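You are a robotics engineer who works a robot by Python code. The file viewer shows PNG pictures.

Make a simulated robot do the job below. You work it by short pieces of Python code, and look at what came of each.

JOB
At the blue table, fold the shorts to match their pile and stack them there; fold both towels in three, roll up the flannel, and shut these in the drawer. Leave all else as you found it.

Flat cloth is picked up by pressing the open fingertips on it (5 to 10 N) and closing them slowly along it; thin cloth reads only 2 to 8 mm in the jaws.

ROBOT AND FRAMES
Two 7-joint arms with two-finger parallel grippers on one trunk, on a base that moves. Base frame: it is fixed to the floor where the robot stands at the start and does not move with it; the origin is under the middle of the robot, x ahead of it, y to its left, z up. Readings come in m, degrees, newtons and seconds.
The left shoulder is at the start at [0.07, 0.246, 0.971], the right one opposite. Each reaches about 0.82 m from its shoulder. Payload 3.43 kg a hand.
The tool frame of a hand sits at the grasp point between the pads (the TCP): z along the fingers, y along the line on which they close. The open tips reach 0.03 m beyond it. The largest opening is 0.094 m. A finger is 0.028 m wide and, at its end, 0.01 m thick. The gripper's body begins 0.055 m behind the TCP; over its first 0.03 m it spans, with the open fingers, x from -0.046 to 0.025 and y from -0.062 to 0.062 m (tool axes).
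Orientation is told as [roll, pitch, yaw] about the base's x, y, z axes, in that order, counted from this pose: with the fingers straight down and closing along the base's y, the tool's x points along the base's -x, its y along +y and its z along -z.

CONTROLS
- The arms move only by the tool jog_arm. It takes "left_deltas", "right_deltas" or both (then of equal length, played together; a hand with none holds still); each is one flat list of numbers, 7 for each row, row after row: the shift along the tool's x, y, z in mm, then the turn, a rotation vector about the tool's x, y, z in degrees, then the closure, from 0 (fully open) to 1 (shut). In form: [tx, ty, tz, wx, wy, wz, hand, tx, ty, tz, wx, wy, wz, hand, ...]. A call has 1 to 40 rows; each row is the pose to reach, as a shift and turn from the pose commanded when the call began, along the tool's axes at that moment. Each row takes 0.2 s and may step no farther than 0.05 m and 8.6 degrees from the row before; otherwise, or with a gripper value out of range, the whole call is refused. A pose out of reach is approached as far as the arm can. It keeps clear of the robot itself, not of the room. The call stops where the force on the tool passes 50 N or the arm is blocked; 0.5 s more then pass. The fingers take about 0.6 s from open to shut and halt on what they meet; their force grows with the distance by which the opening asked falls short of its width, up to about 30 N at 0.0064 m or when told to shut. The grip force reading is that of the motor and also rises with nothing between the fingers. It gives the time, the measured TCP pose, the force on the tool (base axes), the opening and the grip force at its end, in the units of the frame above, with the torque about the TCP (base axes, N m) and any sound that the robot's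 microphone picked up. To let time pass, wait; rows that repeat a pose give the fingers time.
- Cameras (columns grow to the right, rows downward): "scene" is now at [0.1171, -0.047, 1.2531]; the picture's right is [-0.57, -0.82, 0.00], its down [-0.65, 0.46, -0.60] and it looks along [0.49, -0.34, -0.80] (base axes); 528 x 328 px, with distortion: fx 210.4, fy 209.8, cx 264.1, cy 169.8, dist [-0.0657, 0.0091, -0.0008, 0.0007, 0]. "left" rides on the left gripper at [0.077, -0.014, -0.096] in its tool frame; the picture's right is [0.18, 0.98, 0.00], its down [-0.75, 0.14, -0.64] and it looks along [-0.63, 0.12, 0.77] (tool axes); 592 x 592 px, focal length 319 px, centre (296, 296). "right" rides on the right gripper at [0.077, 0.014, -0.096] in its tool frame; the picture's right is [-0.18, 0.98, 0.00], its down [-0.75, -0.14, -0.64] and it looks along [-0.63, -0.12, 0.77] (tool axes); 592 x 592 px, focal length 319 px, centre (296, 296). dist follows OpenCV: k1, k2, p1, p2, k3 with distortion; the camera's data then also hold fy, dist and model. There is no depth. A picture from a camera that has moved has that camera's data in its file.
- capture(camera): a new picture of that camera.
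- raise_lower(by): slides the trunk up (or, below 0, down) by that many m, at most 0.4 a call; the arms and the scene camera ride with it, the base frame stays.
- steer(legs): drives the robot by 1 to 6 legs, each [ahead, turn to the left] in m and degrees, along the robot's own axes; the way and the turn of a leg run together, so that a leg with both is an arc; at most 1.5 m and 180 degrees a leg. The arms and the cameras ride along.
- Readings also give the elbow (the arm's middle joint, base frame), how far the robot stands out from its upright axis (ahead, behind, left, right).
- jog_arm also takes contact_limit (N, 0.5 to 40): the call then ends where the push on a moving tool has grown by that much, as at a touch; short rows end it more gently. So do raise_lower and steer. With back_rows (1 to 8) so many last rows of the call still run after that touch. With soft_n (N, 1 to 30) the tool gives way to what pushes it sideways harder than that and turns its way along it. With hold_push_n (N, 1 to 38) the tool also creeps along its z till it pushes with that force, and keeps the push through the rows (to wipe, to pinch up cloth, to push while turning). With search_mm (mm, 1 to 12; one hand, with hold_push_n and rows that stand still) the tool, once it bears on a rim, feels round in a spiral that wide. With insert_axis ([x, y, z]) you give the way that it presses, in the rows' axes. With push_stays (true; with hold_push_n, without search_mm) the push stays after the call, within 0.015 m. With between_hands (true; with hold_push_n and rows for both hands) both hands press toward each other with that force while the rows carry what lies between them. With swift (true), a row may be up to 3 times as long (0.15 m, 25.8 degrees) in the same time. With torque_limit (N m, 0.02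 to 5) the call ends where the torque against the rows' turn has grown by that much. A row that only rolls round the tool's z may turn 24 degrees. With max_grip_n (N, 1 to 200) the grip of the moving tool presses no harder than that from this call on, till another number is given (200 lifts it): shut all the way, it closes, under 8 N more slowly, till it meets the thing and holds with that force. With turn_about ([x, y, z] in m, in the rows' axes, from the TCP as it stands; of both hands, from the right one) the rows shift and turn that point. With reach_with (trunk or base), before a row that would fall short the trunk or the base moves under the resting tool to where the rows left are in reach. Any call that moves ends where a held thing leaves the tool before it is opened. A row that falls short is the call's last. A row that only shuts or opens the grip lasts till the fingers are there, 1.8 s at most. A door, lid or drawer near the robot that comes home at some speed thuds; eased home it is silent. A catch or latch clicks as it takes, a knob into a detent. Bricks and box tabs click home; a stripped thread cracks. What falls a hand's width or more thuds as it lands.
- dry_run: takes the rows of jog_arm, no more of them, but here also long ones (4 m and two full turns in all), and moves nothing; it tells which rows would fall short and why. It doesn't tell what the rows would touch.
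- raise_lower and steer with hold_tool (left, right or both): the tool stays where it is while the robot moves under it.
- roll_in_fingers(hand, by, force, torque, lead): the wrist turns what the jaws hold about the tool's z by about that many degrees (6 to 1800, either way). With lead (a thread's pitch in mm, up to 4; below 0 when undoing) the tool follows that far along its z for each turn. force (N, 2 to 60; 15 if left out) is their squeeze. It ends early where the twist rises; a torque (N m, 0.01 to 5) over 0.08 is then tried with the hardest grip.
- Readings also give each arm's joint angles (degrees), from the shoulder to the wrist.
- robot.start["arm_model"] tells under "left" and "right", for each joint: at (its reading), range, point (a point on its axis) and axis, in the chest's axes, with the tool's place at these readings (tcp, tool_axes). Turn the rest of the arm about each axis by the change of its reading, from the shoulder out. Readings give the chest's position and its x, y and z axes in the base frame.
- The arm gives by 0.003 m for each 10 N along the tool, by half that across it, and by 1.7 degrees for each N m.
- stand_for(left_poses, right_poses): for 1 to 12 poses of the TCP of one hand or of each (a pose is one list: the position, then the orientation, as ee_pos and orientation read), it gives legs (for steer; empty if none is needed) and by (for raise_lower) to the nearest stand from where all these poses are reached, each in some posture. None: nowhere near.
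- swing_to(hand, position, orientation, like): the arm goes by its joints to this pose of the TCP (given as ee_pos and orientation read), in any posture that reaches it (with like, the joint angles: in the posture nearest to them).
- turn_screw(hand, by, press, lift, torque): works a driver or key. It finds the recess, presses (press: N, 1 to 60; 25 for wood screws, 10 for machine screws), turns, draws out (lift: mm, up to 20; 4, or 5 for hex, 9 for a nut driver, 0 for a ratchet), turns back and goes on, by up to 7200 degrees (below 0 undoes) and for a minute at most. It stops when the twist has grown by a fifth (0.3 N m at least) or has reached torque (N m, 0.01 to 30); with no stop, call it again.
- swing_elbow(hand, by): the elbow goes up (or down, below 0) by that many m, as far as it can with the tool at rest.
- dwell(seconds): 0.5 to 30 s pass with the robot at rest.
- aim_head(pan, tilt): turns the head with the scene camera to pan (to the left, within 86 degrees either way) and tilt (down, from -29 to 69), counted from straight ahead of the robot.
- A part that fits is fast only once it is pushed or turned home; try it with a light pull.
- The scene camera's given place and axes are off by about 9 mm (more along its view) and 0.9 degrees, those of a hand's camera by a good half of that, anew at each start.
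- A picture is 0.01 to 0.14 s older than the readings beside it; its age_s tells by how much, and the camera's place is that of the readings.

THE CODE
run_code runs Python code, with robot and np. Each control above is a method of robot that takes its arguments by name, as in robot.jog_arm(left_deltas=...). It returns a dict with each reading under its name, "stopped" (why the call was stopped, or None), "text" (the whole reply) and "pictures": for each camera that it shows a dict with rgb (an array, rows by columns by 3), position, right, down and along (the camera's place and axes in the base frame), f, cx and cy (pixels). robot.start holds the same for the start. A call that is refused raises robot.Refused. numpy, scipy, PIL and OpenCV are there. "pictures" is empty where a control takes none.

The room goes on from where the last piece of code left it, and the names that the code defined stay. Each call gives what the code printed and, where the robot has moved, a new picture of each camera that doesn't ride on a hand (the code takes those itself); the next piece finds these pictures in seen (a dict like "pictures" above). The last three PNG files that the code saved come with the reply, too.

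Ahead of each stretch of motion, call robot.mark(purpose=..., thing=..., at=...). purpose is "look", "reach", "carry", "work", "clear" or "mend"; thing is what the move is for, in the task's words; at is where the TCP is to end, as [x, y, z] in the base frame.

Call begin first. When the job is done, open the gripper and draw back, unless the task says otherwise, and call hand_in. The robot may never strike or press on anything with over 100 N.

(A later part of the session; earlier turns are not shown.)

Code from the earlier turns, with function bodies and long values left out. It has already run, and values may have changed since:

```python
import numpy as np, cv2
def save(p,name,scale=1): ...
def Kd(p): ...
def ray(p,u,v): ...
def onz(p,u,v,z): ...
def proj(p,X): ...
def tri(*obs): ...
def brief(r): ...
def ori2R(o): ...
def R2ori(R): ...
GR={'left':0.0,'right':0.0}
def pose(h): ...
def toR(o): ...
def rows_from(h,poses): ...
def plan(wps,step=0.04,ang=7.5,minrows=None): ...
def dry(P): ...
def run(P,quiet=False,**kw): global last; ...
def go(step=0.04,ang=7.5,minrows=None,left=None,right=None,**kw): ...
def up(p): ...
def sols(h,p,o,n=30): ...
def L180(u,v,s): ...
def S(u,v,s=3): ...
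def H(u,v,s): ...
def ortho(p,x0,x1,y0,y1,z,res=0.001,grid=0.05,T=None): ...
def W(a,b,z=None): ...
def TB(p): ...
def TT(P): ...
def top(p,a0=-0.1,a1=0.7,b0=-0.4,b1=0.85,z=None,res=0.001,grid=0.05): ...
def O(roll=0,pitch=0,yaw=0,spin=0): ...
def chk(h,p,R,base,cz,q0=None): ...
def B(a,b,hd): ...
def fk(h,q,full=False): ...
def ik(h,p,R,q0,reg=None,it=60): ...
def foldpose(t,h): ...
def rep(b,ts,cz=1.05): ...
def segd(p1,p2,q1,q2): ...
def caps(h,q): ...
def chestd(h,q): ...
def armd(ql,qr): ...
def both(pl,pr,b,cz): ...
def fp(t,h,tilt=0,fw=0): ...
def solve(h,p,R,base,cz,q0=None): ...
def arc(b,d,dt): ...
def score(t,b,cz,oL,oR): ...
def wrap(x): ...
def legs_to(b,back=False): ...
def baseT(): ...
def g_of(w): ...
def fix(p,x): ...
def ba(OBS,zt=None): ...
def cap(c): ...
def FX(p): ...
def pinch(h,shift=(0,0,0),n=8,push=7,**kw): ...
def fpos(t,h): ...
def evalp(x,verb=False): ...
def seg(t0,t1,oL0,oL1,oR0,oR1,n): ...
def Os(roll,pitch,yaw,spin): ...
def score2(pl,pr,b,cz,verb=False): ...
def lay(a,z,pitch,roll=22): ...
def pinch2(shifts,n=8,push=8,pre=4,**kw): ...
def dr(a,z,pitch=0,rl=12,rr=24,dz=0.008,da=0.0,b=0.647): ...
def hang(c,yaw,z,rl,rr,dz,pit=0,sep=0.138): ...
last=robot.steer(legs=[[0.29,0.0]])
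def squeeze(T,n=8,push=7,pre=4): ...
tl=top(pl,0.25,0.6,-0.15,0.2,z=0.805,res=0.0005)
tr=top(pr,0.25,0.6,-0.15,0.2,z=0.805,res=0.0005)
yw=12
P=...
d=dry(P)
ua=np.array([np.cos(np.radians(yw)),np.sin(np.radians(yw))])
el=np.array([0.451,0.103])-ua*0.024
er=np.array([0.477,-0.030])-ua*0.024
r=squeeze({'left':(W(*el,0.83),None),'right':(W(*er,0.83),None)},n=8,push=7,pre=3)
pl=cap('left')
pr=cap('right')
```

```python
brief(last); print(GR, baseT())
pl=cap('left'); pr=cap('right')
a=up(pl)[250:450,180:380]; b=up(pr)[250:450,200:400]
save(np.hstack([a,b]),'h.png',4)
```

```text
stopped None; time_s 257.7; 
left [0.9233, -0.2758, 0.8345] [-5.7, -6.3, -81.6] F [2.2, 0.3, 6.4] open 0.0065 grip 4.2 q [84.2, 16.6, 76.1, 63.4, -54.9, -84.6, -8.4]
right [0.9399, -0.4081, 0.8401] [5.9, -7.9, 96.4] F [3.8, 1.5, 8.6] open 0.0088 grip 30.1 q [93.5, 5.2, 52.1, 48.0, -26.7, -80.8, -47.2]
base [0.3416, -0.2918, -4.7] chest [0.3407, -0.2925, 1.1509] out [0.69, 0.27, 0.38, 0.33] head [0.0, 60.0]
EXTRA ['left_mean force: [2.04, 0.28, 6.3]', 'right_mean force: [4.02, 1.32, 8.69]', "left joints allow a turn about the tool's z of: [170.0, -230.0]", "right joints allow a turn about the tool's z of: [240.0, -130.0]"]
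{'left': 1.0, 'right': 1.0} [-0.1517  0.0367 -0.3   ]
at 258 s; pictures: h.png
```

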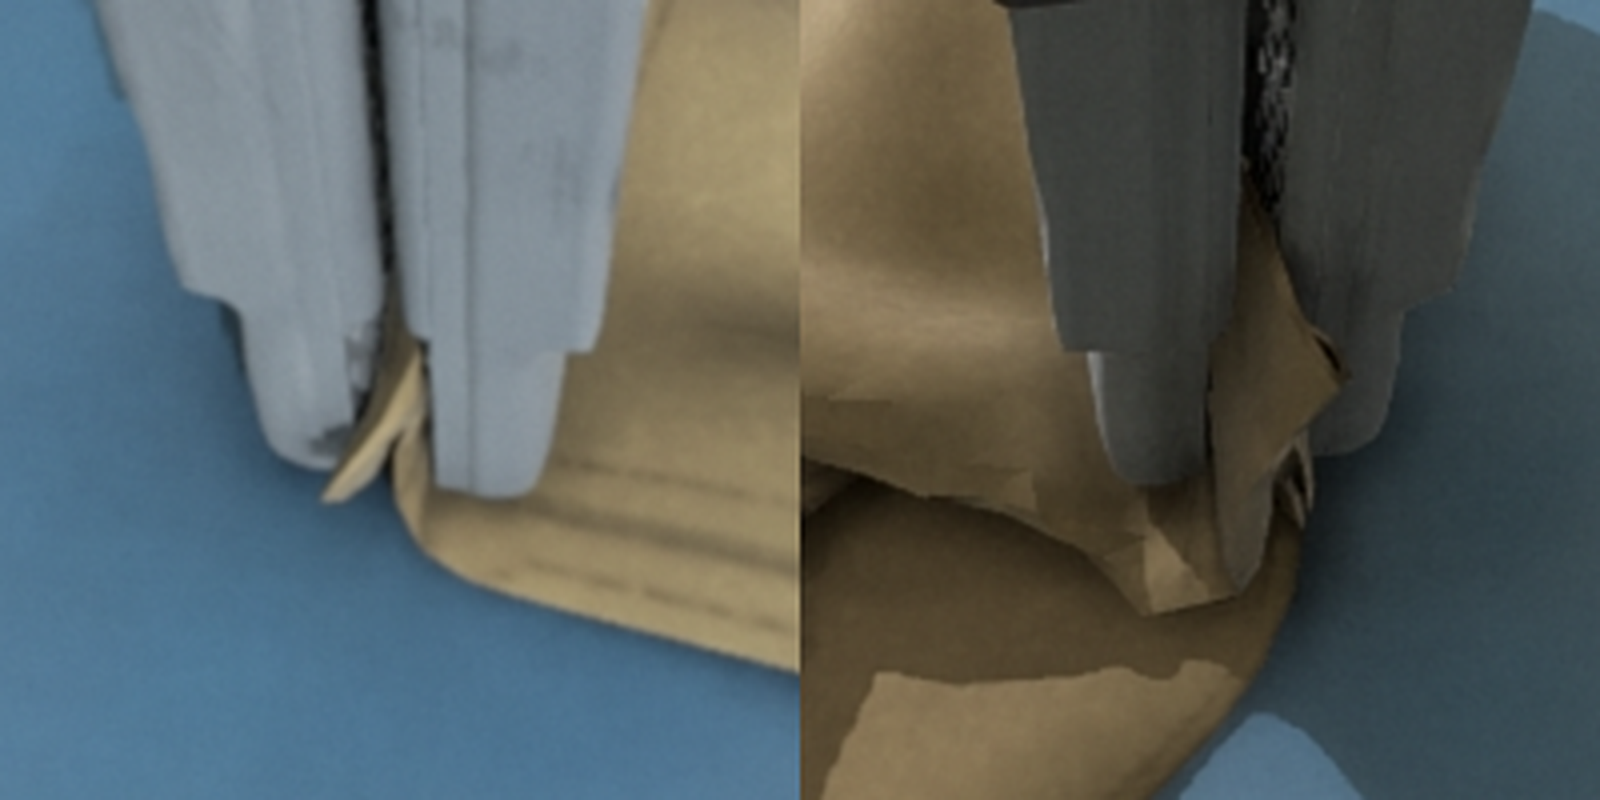

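```python
robot.mark(purpose='work',thing='shorts (let both halves hang together)',at=[float(x) for x in W(0.23,0.035,1.13)])
w=[hang((0.43,0.033),8,0.875,-6,8,0.003,pit=-3,sep=0.142),hang((0.35,0.035),2,1.02,-5,6,0.0,pit=0,sep=0.15),hang((0.23,0.035),0,1.13,-5,5,0,pit=5,sep=0.152)]
P=plan({'left':[x[0] for x in w],'right':[x[1] for x in w]},step=[0.02,0.035,0.035])
d=dry(P); print(d['text'][:600])
if 'short' not in d['text']:
    run(P)
    pl=cap('left'); pr=cap('right')
    save(np.hstack([up(pl),up(pr)]),'h.png',1.4)
    save(cap('scene'),'s.png',3)
```

```text
DRY 13 rows: every row is in reach
every row is in reach
stopped None; time_s 261.0; 
left [0.7279, -0.2506, 1.1278] [4.8, -5.1, -94.8] F [-1.0, -9.6, -0.6] open 0.0041 grip 30.1 q [125.3, 39.8, 83.8, 118.1, -29.2, -104.1, 19.9]
right [0.7157, -0.3985, 1.1266] [-4.7, -5.5, 86.3] F [1.4, 10.2, -1.3] open 0.0082 grip 27.1 q [155.9, 30.9, 52.9, 118.8, -18.0, -79.8, -5.7]
base [0.3416, -0.2918, -4.7] chest [0.3415, -0.2932, 1.1513] out [0.42, 0.27, 0.47, 0.45] head [0.0, 60.0]
EXTRA ["left joints allow a turn about the tool's z of: [240.0, -190.0]", "right joints allow a turn about the tool's z of: [190.0, -240.0]"]
at 262 s; pictures: scene, h.png, s.png
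```

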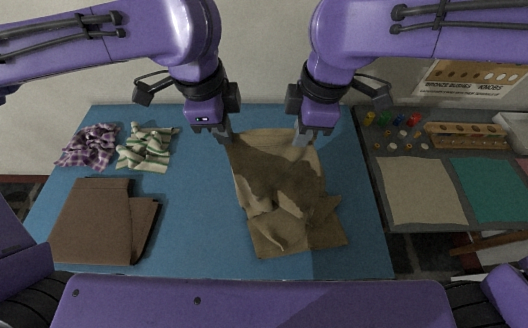

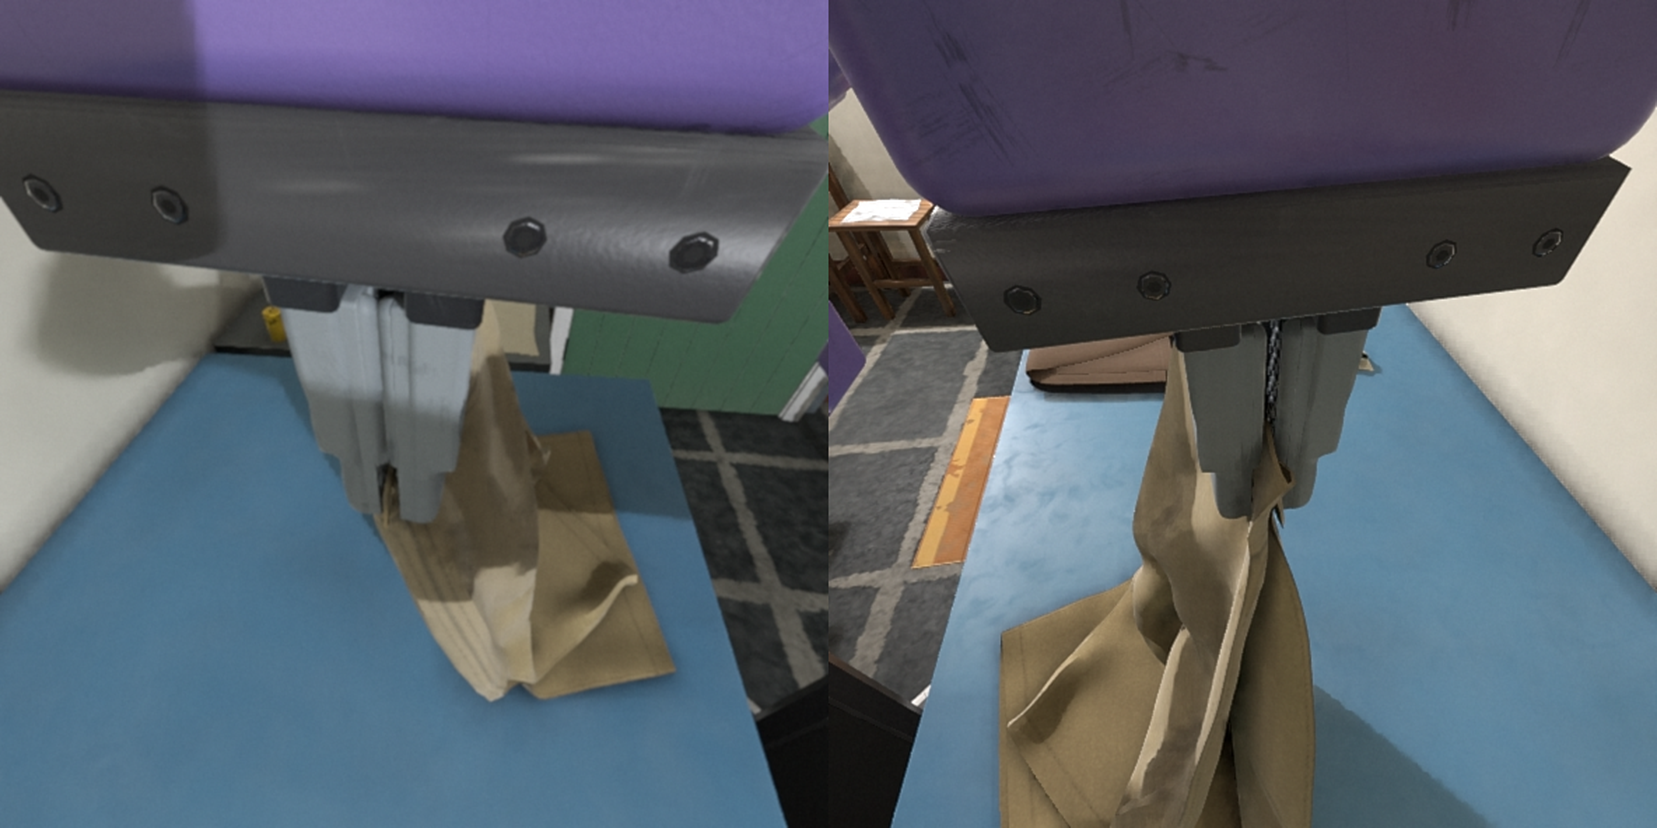

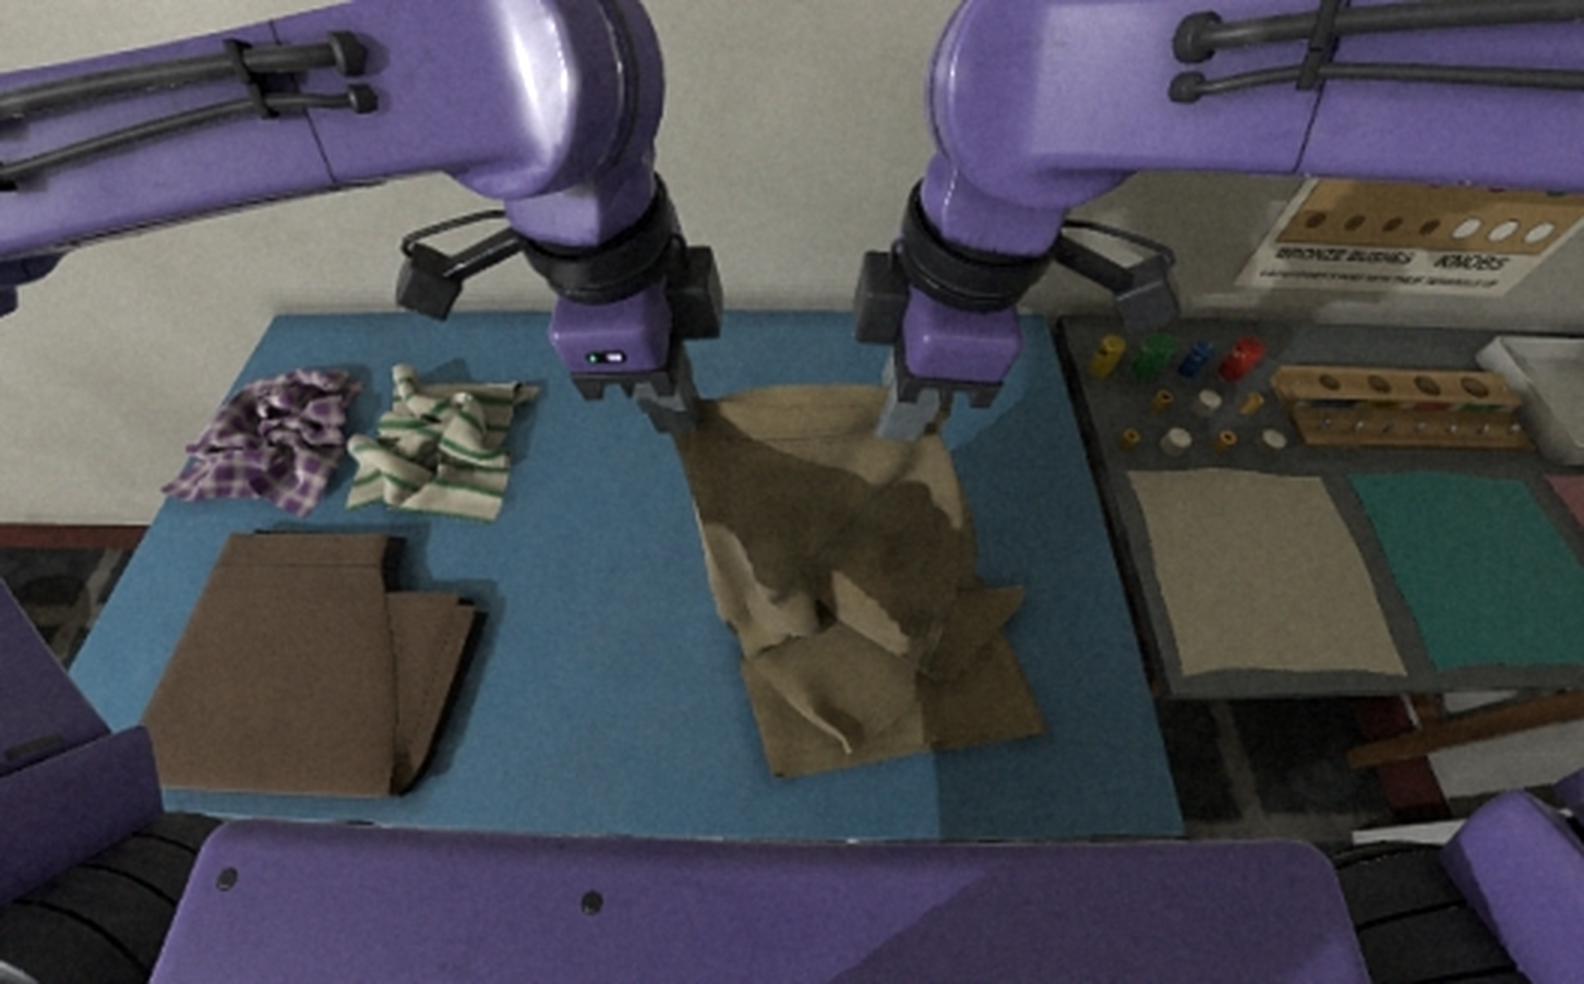

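```python
robot.mark(purpose='work',thing='shorts (let both halves hang together)',at=[float(x) for x in W(-0.07,0.035,1.2)])
w=[hang((0.23,0.035),0,1.2,-5,5,0,pit=8,sep=0.143)]
P=plan({'left':[x[0] for x in w],'right':[x[1] for x in w]},step=0.03)
d=dry(P); print(d['text'][:300])
if 'short' not in d['text']:
    run(P)
    last=robot.steer(legs=[[-0.30,0.0]]); brief(last); print(baseT())
    pl=cap('left'); pr=cap('right')
    save(np.hstack([up(pl),up(pr)]),'h.png',1.4)
    save(cap('scene'),'s.png',3)
```

```text
DRY 3 rows: every row is in reach
every row is in reach
stopped None; time_s 263.5; 
left [0.7285, -0.2499, 1.2001] [8.0, -4.8, -95.0] F [-0.3, -1.2, -0.5] open 0.0041 grip 29.6 q [133.6, 37.7, 85.8, 111.2, -19.6, -111.8, 20.8]
right [0.7165, -0.3944, 1.1993] [-7.9, -4.5, 86.3] F [0.4, 1.7, -1.5] open 0.0082 grip 26.7 q [156.1, 32.2, 61.9, 111.3, -12.5, -94.6, 1.6]
base [0.3416, -0.2918, -4.7] chest [0.3417, -0.2929, 1.1512] out [0.42, 0.27, 0.46, 0.45] head [0.0, 60.0]
EXTRA ["left joints allow a turn about the tool's z of: [240.0, -180.0]", "right joints allow a turn about the tool's z of: [180.0, -240.0]"]
stopped None; time_s 266.1; 
left [0.4308, -0.2275, 1.201] [8.0, -4.9, -95.0] F [-0.3, -1.4, -0.3] open 0.0041 grip 29.6 q [133.5, 37.7, 85.8, 111.0, -19.6, -111.8, 20.7]
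right [0.419, -0.3722, 1.2002] [-8.0, -4.5, 86.4] F [-0.4, 1.9, -1.3] open 0.0082 grip 27.3 q [156.1, 32.2, 61.9, 111.2, -12.5, -94.7, 1.5]
base [0.0456, -0.2691, -4.3] chest [0.0437, -0.2701, 1.1513] out [0.42, 0.27, 0.46, 0.45] head [0.0, 60.0]
[-0.4485  0.0366  0.1   ]
at 267 s; pictures: scene, h.png, s.png
```

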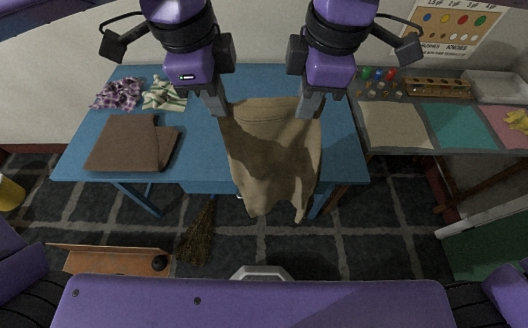

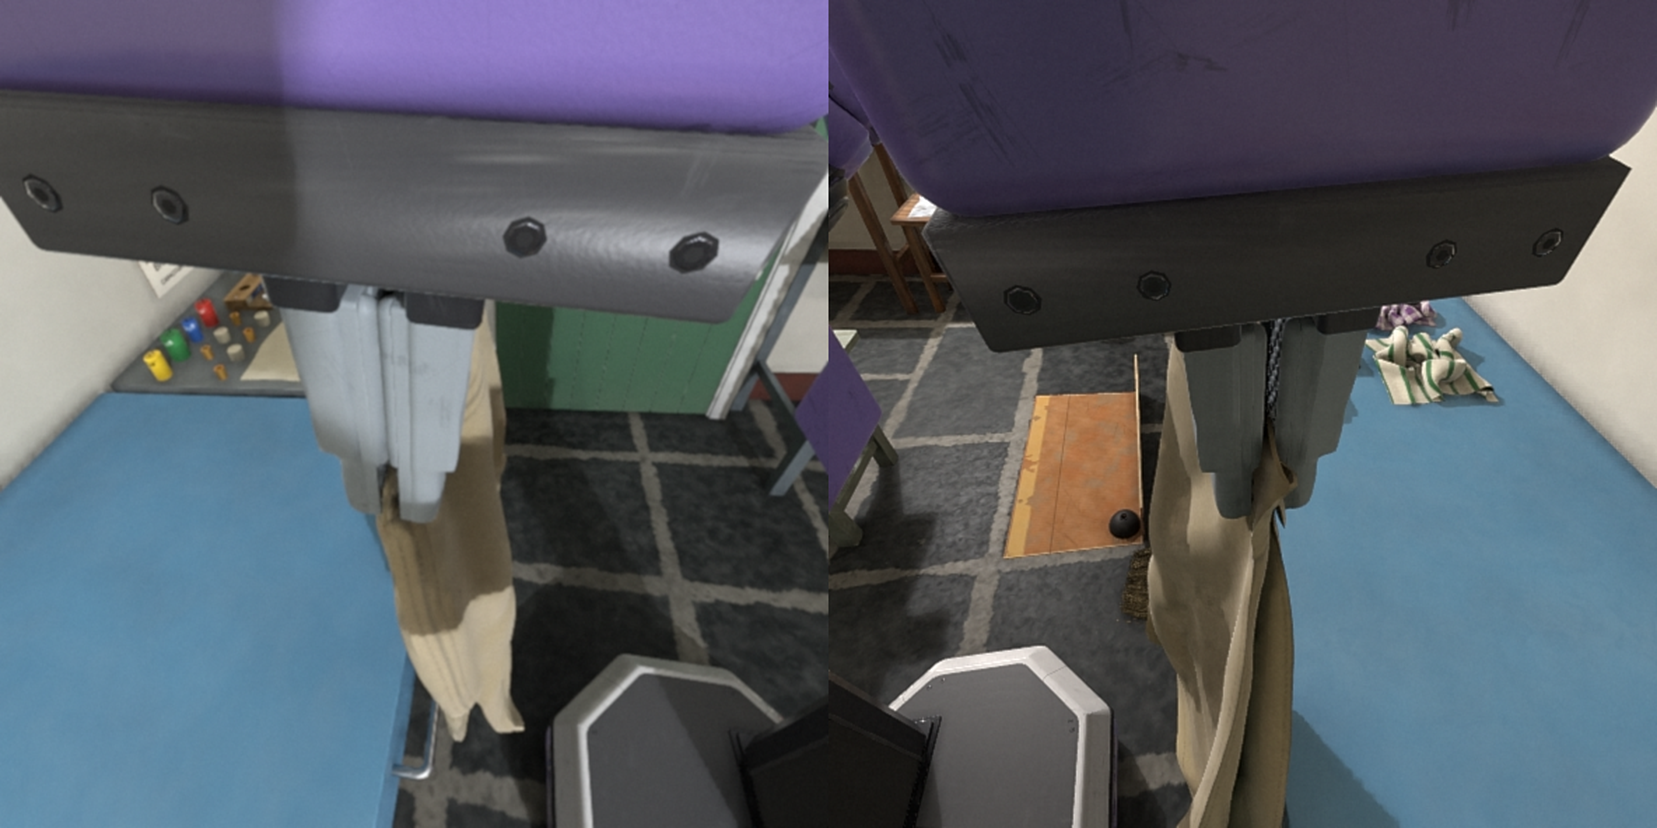

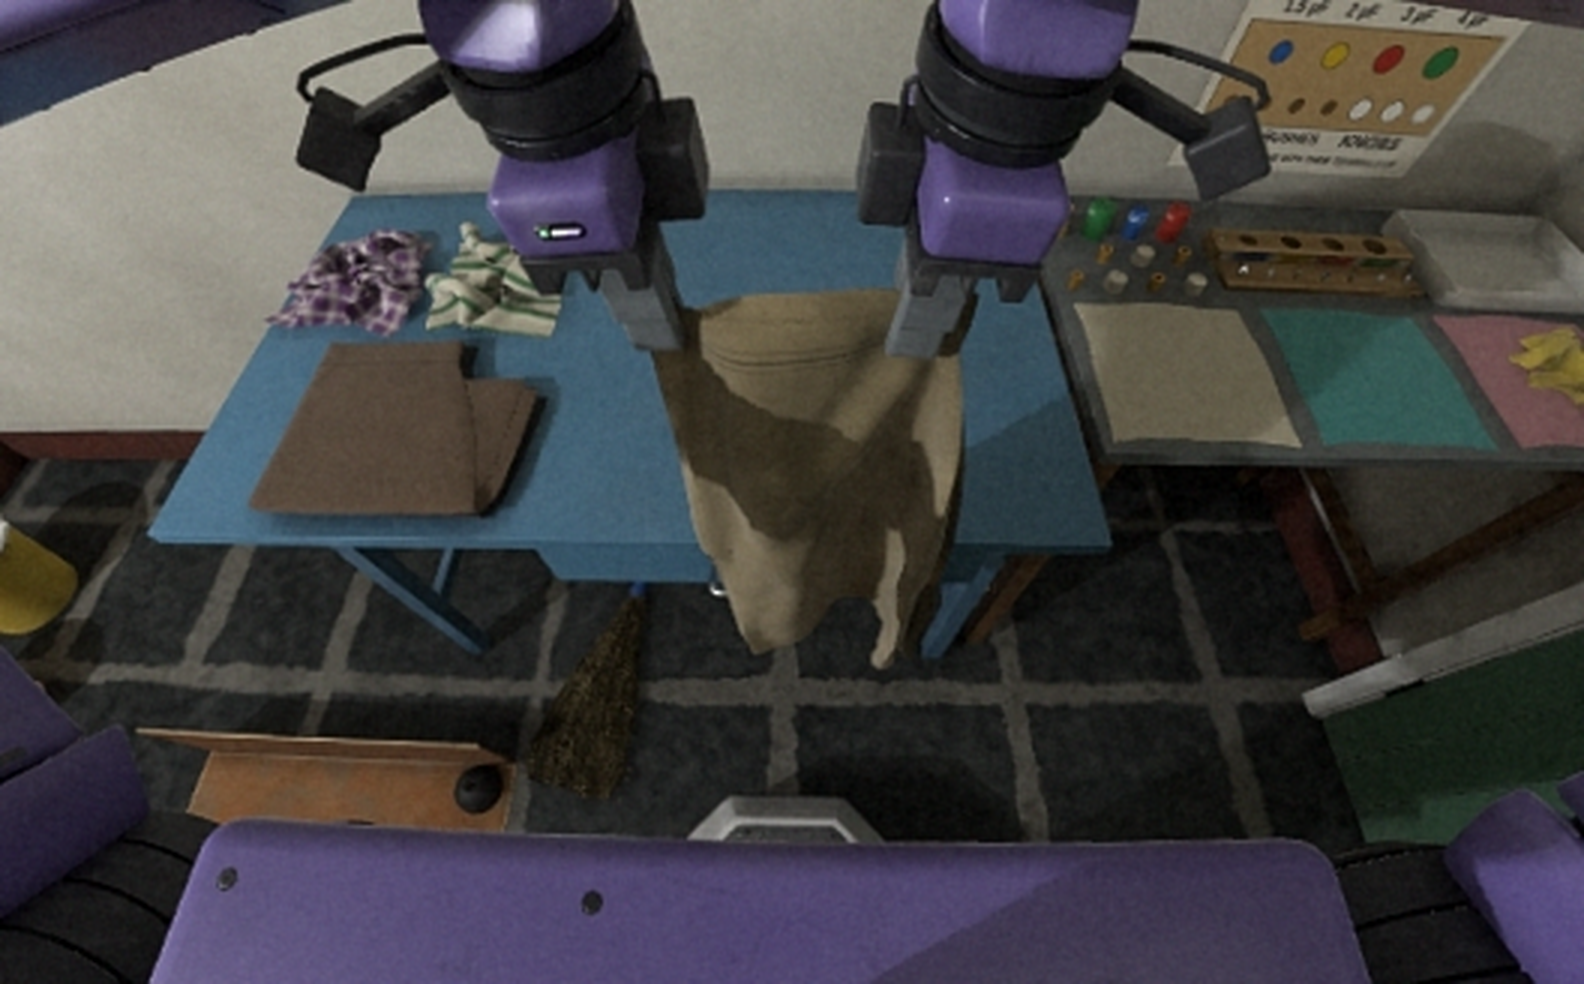

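```python
robot.mark(purpose='work',thing='shorts (draw flat over the table edge)',at=[float(x) for x in W(0.46,0.035,0.858)])
w=[hang((-0.075,0.035),0,1.0,-5,3,0,pit=3,sep=0.143),hang((-0.06,0.035),0,0.89,-5,2,0,pit=0,sep=0.143),hang((0.0,0.035),0,0.86,-5,2,0,pit=-5,sep=0.143),hang((0.165,0.035),0,0.858,-5,3,0,pit=-5,sep=0.144)]
P=plan({'left':[x[0] for x in w],'right':[x[1] for x in w]},step=[0.045,0.04,0.03,0.025])
d=dry(P); print(d['text'][:600])
if 'short' not in d['text']:
    run(P)
    pl=cap('left'); pr=cap('right')
    save(np.hstack([up(pl),up(pr)]),'h.png',1.4)
    save(cap('scene'),'s.png',3)
```

```text
DRY 18 rows: every row is in reach
every row is in reach
stopped None; time_s 271.9; 
left [0.6632, -0.2468, 0.8573] [-5.0, -4.9, -94.0] F [-0.5, -1.7, -0.3] open 0.0041 grip 29.7 q [84.8, 10.1, 78.2, 48.9, -50.4, -93.3, -24.6]
right [0.6518, -0.3894, 0.8576] [5.2, -2.9, 85.4] F [-2.0, 1.9, -0.4] open 0.0082 grip 27.7 q [95.1, 4.6, 53.6, 48.0, -30.6, -83.7, -32.0]
base [0.0456, -0.2691, -4.3] chest [0.0446, -0.2702, 1.1502] out [0.69, 0.27, 0.34, 0.33] head [0.0, 60.0]
EXTRA ["left joints allow a turn about the tool's z of: [150.0, -220.0]", "right joints allow a turn about the tool's z of: [230.0, -150.0]"]
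at 273 s; pictures: scene, h.png, s.png
```

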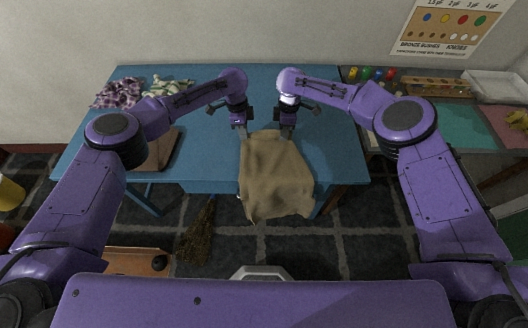

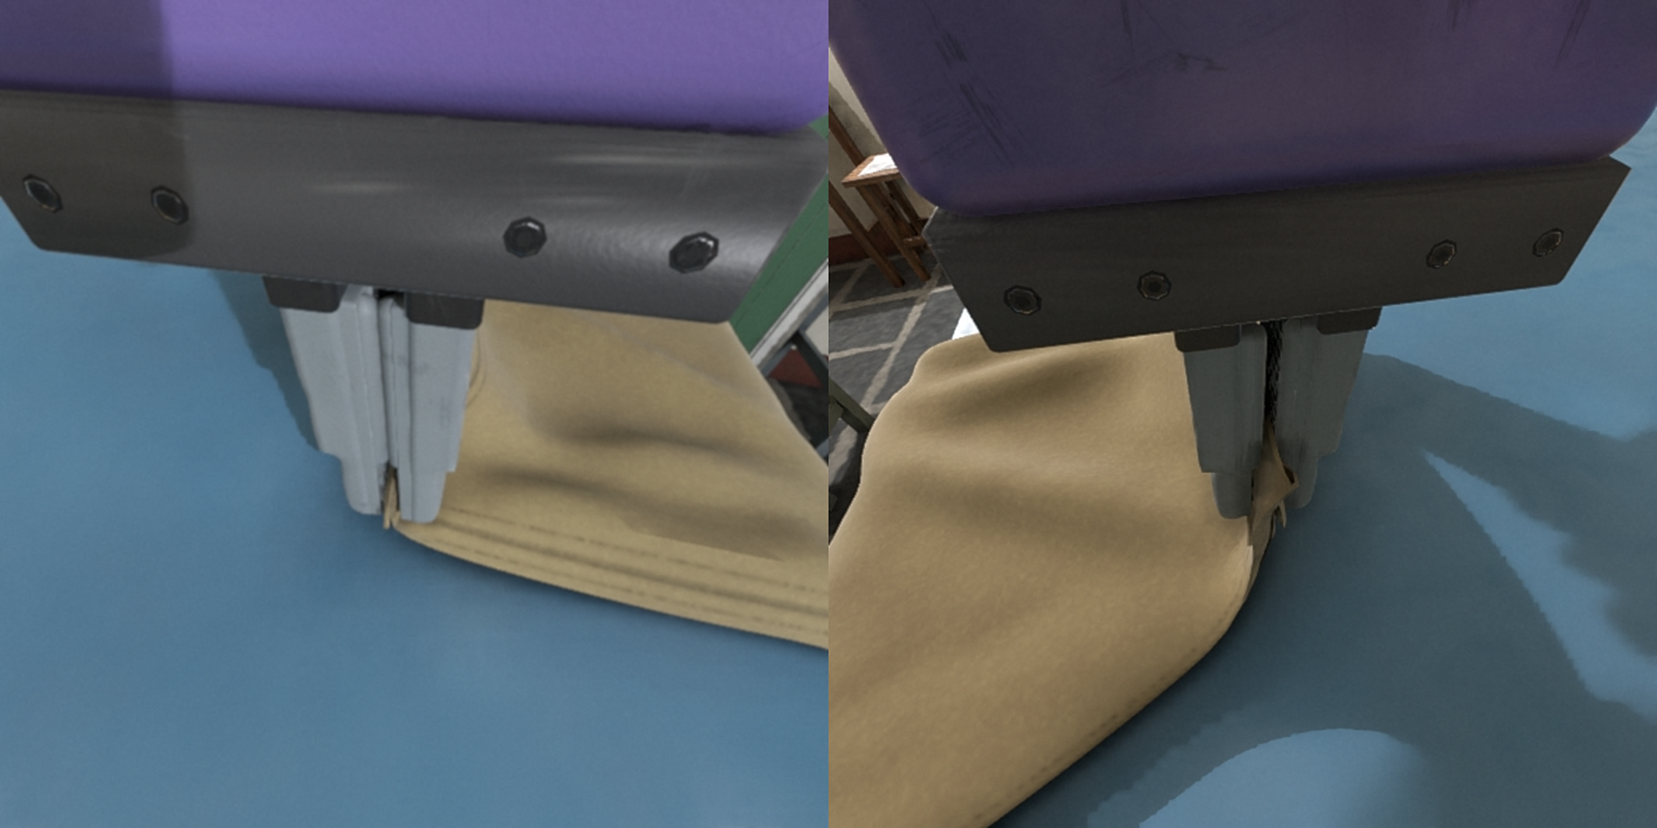

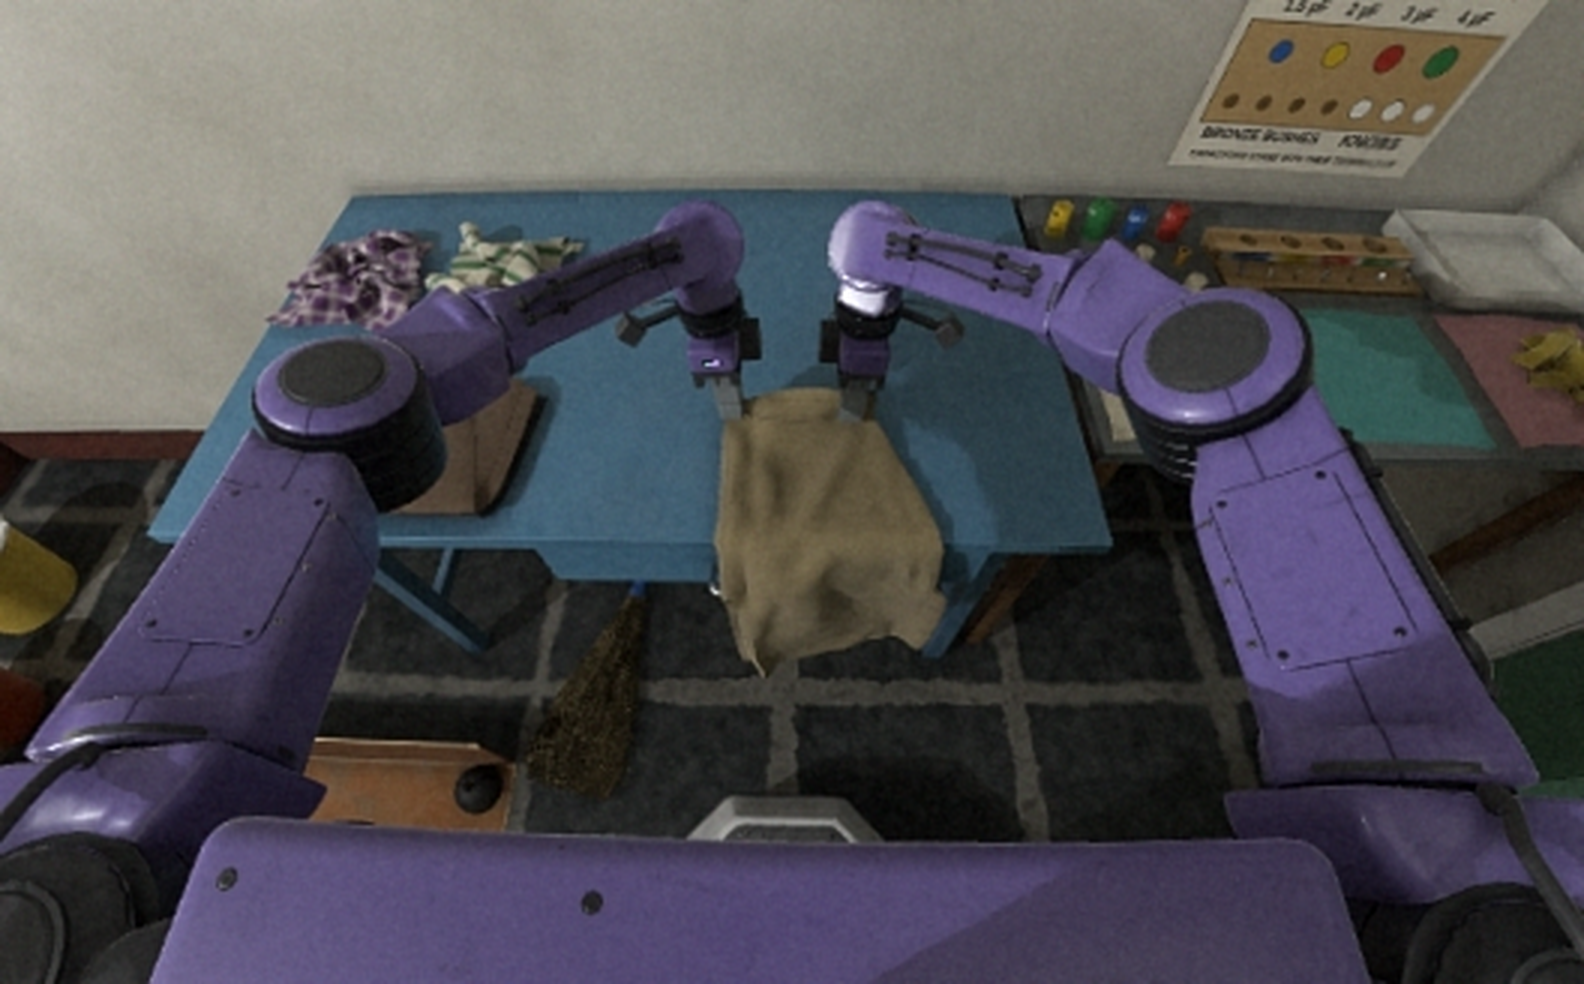

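```python
last=robot.steer(legs=[[0.298,0.0]]); brief(last); print(baseT())
pl=cap('left'); pr=cap('right'); ps=cap('scene')
save(np.hstack([up(pl),up(pr)]),'h.png',1.4)
save(top(ps,-0.1,0.6,-0.35,0.35,res=0.001),'t.png',1.4)
```

```text
stopped None; time_s 277.8; 
left [0.9582, -0.2675, 0.8589] [-4.9, -4.9, -93.8] F [-0.1, -1.9, -0.3] open 0.0041 grip 30.2 q [84.9, 10.2, 78.2, 49.0, -50.4, -93.2, -24.6]
right [0.9472, -0.4101, 0.8589] [4.8, -2.8, 85.5] F [-0.2, 1.0, -0.4] open 0.0082 grip 27.2 q [95.3, 4.6, 53.5, 48.2, -30.8, -83.3, -31.9]
base [0.3403, -0.2931, -4.1] chest [0.3388, -0.2924, 1.1503] out [0.69, 0.27, 0.34, 0.33] head [0.0, 60.0]
[-0.1529  0.0353  0.3   ]
at 278 s; pictures: scene, h.png, t.png
```

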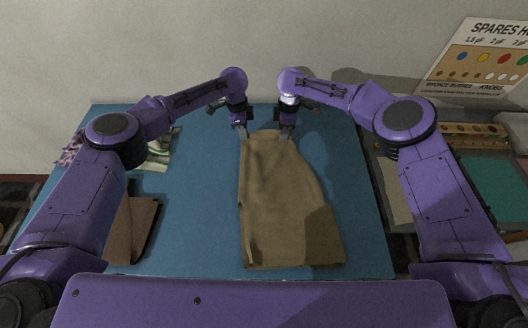

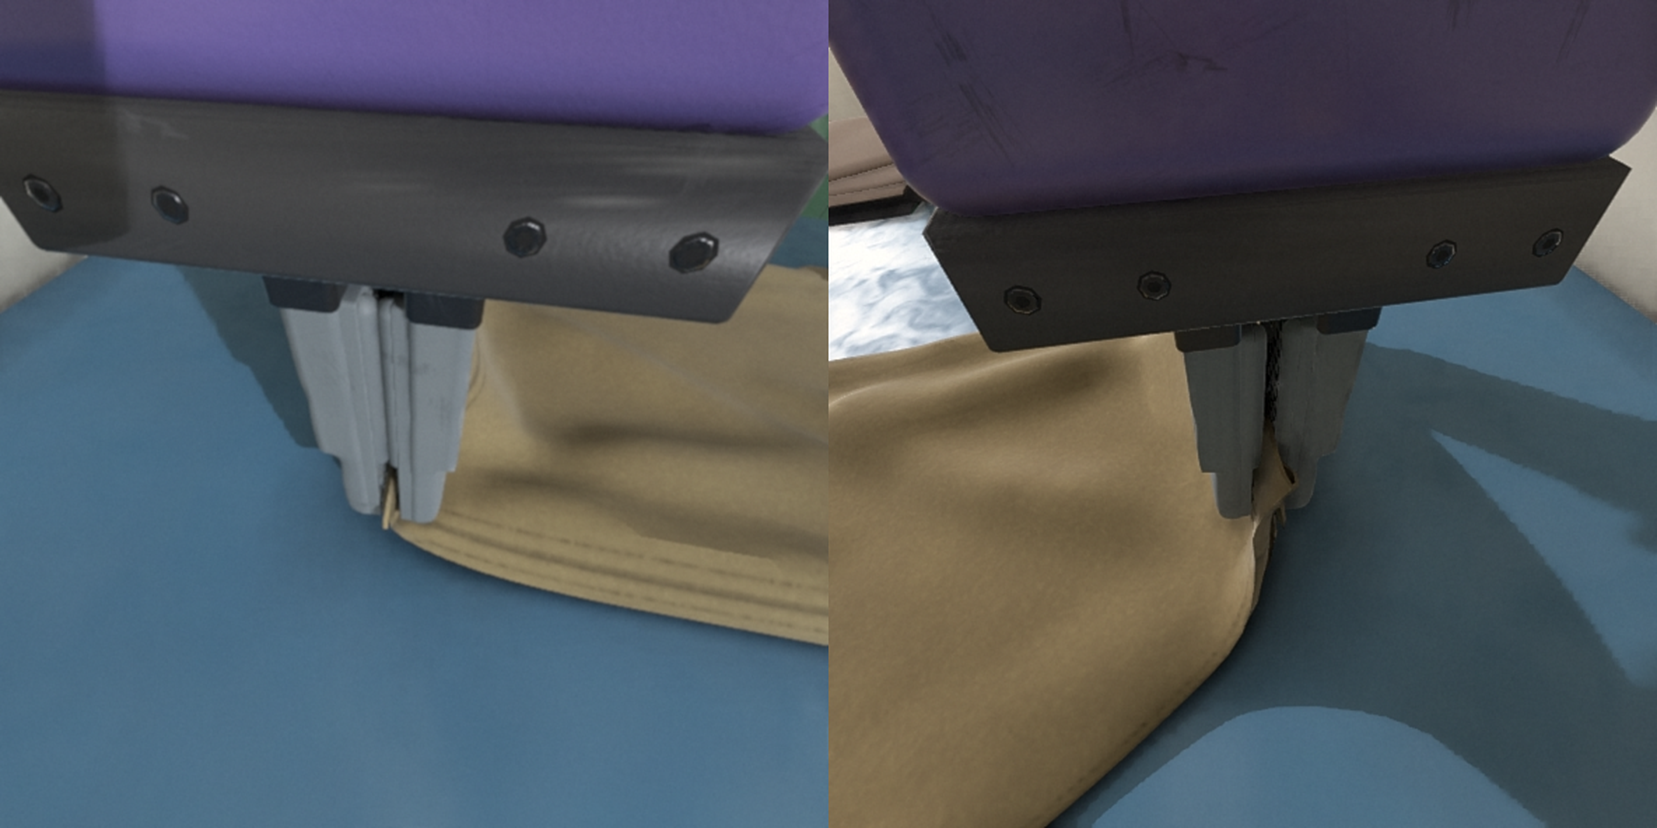

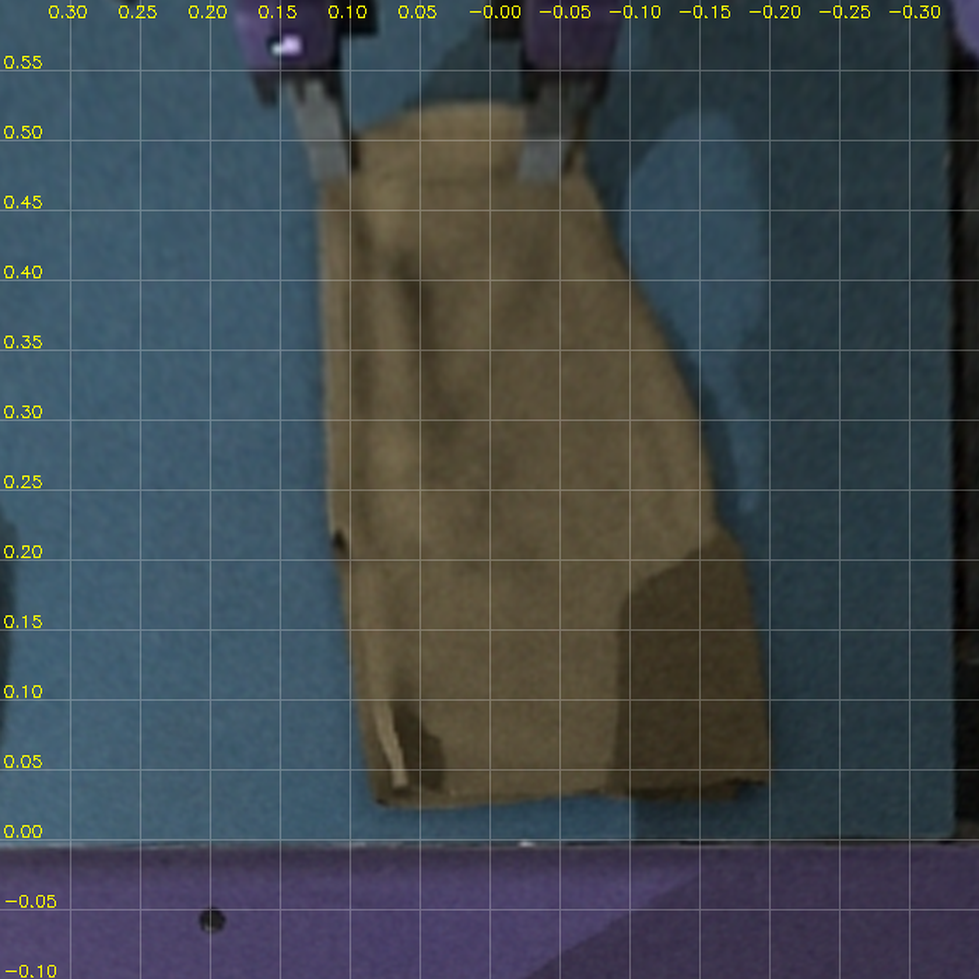

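```python
import itertools
res=[]
for (ba,bb,hd),cz,pit,(yl,yr) in itertools.product([(-0.49,0.30,5),(-0.49,0.30,10),(-0.49,0.30,15),(-0.47,0.24,15),(-0.47,0.24,20)],[1.0,1.1],[-75,-65],[(5,25),(10,35)]):
    out=[]
    for a,z,pp in [(0.25,1.05,pit-5),(0.02,0.855,pit)]:
        pl_=(W(a,0.629,z),O(0,pp,yl,-90)); pr_=(W(a,0.424,z),O(0,pp,yr,90))
        ql,el=solve('left',*pl_,B(ba,bb,hd),cz,np.array([70,10,20,50,-20,10,0.])); qr,er=solve('right',*pr_,B(ba,bb,hd),cz,np.array([70,0,20,50,-20,10,0.]))
        out+= [round(el,3),round(er,3),round(ql[3]),round(qr[3]),round(qr[1])]
    print((ba,bb,hd),cz,pit,yl,yr,out)
```

```text
(-0.49, 0.3, 5) 1.0 -75 5 25 [0.0, 0.0, 80, 63, -20, 0.0, 0.0, 134, 114, -20]
(-0.49, 0.3, 5) 1.0 -75 10 35 [0.0, 0.0, 80, 63, -12, 0.0, 0.0, 134, 116, -20]
(-0.49, 0.3, 5) 1.0 -65 5 25 [0.0, 0.001, 76, 57, -20, 0.0, 0.0, 133, 113, -20]
(-0.49, 0.3, 5) 1.0 -65 10 35 [0.0, 0.0, 75, 57, -7, 0.0, 0.0, 134, 115, -20]
(-0.49, 0.3, 5) 1.1 -75 5 25 [0.0, 0.0, 82, 66, -20, 0.0, 0.0, 124, 105, -20]
(-0.49, 0.3, 5) 1.1 -75 10 35 [0.0, 0.0, 82, 65, -16, 0.0, 0.0, 124, 107, -20]
(-0.49, 0.3, 5) 1.1 -65 5 25 [0.0, 0.0, 80, 62, -20, 0.0, 0.0, 126, 106, -20]
(-0.49, 0.3, 5) 1.1 -65 10 35 [0.0, 0.0, 80, 62, -13, 0.0, 0.0, 126, 108, -20]
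(-0.49, 0.3, 10) 1.0 -75 5 25 [0.0, 0.0, 73, 72, -20, 0.0, 0.0, 130, 118, -20]
(-0.49, 0.3, 10) 1.0 -75 10 35 [0.0, 0.0, 73, 71, -11, 0.0, 0.0, 130, 120, -19]
(-0.49, 0.3, 10) 1.0 -65 5 25 [0.0, 0.0, 68, 66, -20, 0.0, 0.0, 129, 117, -20]
(-0.49, 0.3, 10) 1.0 -65 10 35 [0.0, 0.0, 68, 66, -3, 0.0, 0.0, 129, 119, -20]
(-0.49, 0.3, 10) 1.1 -75 5 25 [0.0, 0.0, 75, 74, -20, 0.0, 0.0, 120, 109, -20]
(-0.49, 0.3, 10) 1.1 -75 10 35 [0.0, 0.0, 75, 74, -16, 0.0, 0.0, 120, 111, -20]
(-0.49, 0.3, 10) 1.1 -65 5 25 [0.0, 0.0, 72, 71, -20, 0.0, 0.0, 122, 110, -20]
(-0.49, 0.3, 10) 1.1 -65 10 35 [0.0, 0.0, 72, 71, -13, 0.0, 0.0, 122, 112, -20]
(-0.49, 0.3, 15) 1.0 -75 5 25 [0.0, 0.0, 65, 79, -18, 0.0, 0.0, 125, 123, -19]
(-0.49, 0.3, 15) 1.0 -75 10 35 [0.0, 0.0, 65, 79, -12, 0.0, 0.0, 125, 125, -19]
(-0.49, 0.3, 15) 1.0 -65 5 25 [0.0, 0.0, 59, 74, -16, 0.0, 0.0, 124, 122, -20]
(-0.49, 0.3, 15) 1.0 -65 10 35 [0.0, 0.0, 59, 74, -1, 0.0, 0.0, 124, 124, -20]
(-0.49, 0.3, 15) 1.1 -75 5 25 [0.0, 0.0, 67, 81, -20, 0.0, 0.0, 116, 114, -20]
(-0.49, 0.3, 15) 1.1 -75 10 35 [0.0, 0.0, 67, 81, -17, 0.0, 0.0, 116, 116, -20]
(-0.49, 0.3, 15) 1.1 -65 5 25 [0.0, 0.0, 64, 79, -20, 0.0, 0.0, 117, 115, -20]
(-0.49, 0.3, 15) 1.1 -65 10 35 [0.0, 0.0, 64, 78, -13, 0.0, 0.0, 117, 117, -20]
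(-0.47, 0.24, 15) 1.0 -75 5 25 [0.0, 0.0, 69, 73, -20, 0.0, 0.0, 126, 114, -20]
(-0.47, 0.24, 15) 1.0 -75 10 35 [0.0, 0.0, 69, 75, -16, 0.0, 0.0, 127, 117, -19]
(-0.47, 0.24, 15) 1.0 -65 5 25 [0.0, 0.007, 63, 70, -20, 0.0, 0.0, 125, 114, -20]
(-0.47, 0.24, 15) 1.0 -65 10 35 [0.0, 0.0, 64, 69, -12, 0.0, 0.0, 126, 117, -20]
(-0.47, 0.24, 15) 1.1 -75 5 25 [0.0, 0.0, 71, 76, -20, 0.0, 0.0, 117, 106, -20]
(-0.47, 0.24, 15) 1.1 -75 10 35 [0.0, 0.0, 72, 77, -18, 0.0, 0.0, 117, 109, -20]
(-0.47, 0.24, 15) 1.1 -65 5 25 [0.0, 0.0, 68, 73, -20, 0.0, 0.0, 118, 107, -20]
(-0.47, 0.24, 15) 1.1 -65 10 35 [0.0, 0.0, 68, 74, -17, 0.0, 0.0, 119, 110, -20]
(-0.47, 0.24, 20) 1.0 -75 5 25 [0.0, 0.0, 60, 81, -20, 0.0, 0.0, 121, 119, -20]
(-0.47, 0.24, 20) 1.0 -75 10 35 [0.0, 0.0, 60, 82, -14, 0.0, 0.0, 122, 122, -20]
(-0.47, 0.24, 20) 1.0 -65 5 25 [0.0, 0.007, 53, 77, -20, 0.0, 0.0, 121, 118, -20]
(-0.47, 0.24, 20) 1.0 -65 10 35 [0.0, 0.0, 54, 77, -9, 0.0, 0.0, 121, 121, -20]
(-0.47, 0.24, 20) 1.1 -75 5 25 [0.0, 0.0, 62, 83, -20, 0.0, 0.0, 112, 110, -20]
(-0.47, 0.24, 20) 1.1 -75 10 35 [0.0, 0.0, 63, 84, -19, 0.0, 0.0, 113, 113, -20]
(-0.47, 0.24, 20) 1.1 -65 5 25 [0.0, 0.0, 59, 80, -20, 0.0, 0.0, 114, 111, -20]
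(-0.47, 0.24, 20) 1.1 -65 10 35 [0.0, 0.0, 59, 81, -17, 0.0, 0.0, 114, 114, -20]
at 278 s; pictures: none, as the robot has not moved
```

```python
robot.mark(purpose='work',thing='shorts (cross fold)',at=[float(x) for x in W(0.51,0.035,1.15)])
w=[hang((0.50,0.035),0,0.95,-5,3,0,pit=8,sep=0.144),hang((0.515,0.035),0,1.06,-5,2,0,pit=20,sep=0.144),hang((0.515,0.035),0,1.155,-5,2,0,pit=25,sep=0.144)]
P=plan({'left':[x[0] for x in w],'right':[x[1] for x in w]},step=0.03)
d=dry(P); print(d['text'][:600])
if 'short' not in d['text']:
    run(P)
    pl=cap('left'); pr=cap('right'); ps=cap('scene')
    save(np.hstack([up(pl),up(pr)]),'h.png',1.4)
    save(top(ps,-0.1,0.6,-0.35,0.35,res=0.001),'t.png',1.4)
```

```text
DRY 12 rows: every row is in reach
every row is in reach
stopped None; time_s 281.1; 
left [1.0134, -0.2739, 1.1536] [24.9, -4.5, -96.5] F [-0.2, 1.0, 0.0] open 0.0041 grip 29.9 q [112.9, 15.4, 82.2, 59.6, -55.6, -93.9, -18.5]
right [1.0028, -0.4167, 1.154] [-24.6, -2.2, 86.2] F [0.1, 0.6, -1.3] open 0.0078 grip 26.4 q [126.4, 9.6, 56.4, 58.7, -37.1, -81.7, -26.0]
base [0.3404, -0.2931, -4.1] chest [0.3412, -0.2927, 1.1502] out [0.7, 0.27, 0.37, 0.35] head [0.0, 60.0]
EXTRA ["left joints allow a turn about the tool's z of: [160.0, -230.0]", "right joints allow a turn about the tool's z of: [220.0, -160.0]"]
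at 282 s; pictures: scene, h.png, t.png
```

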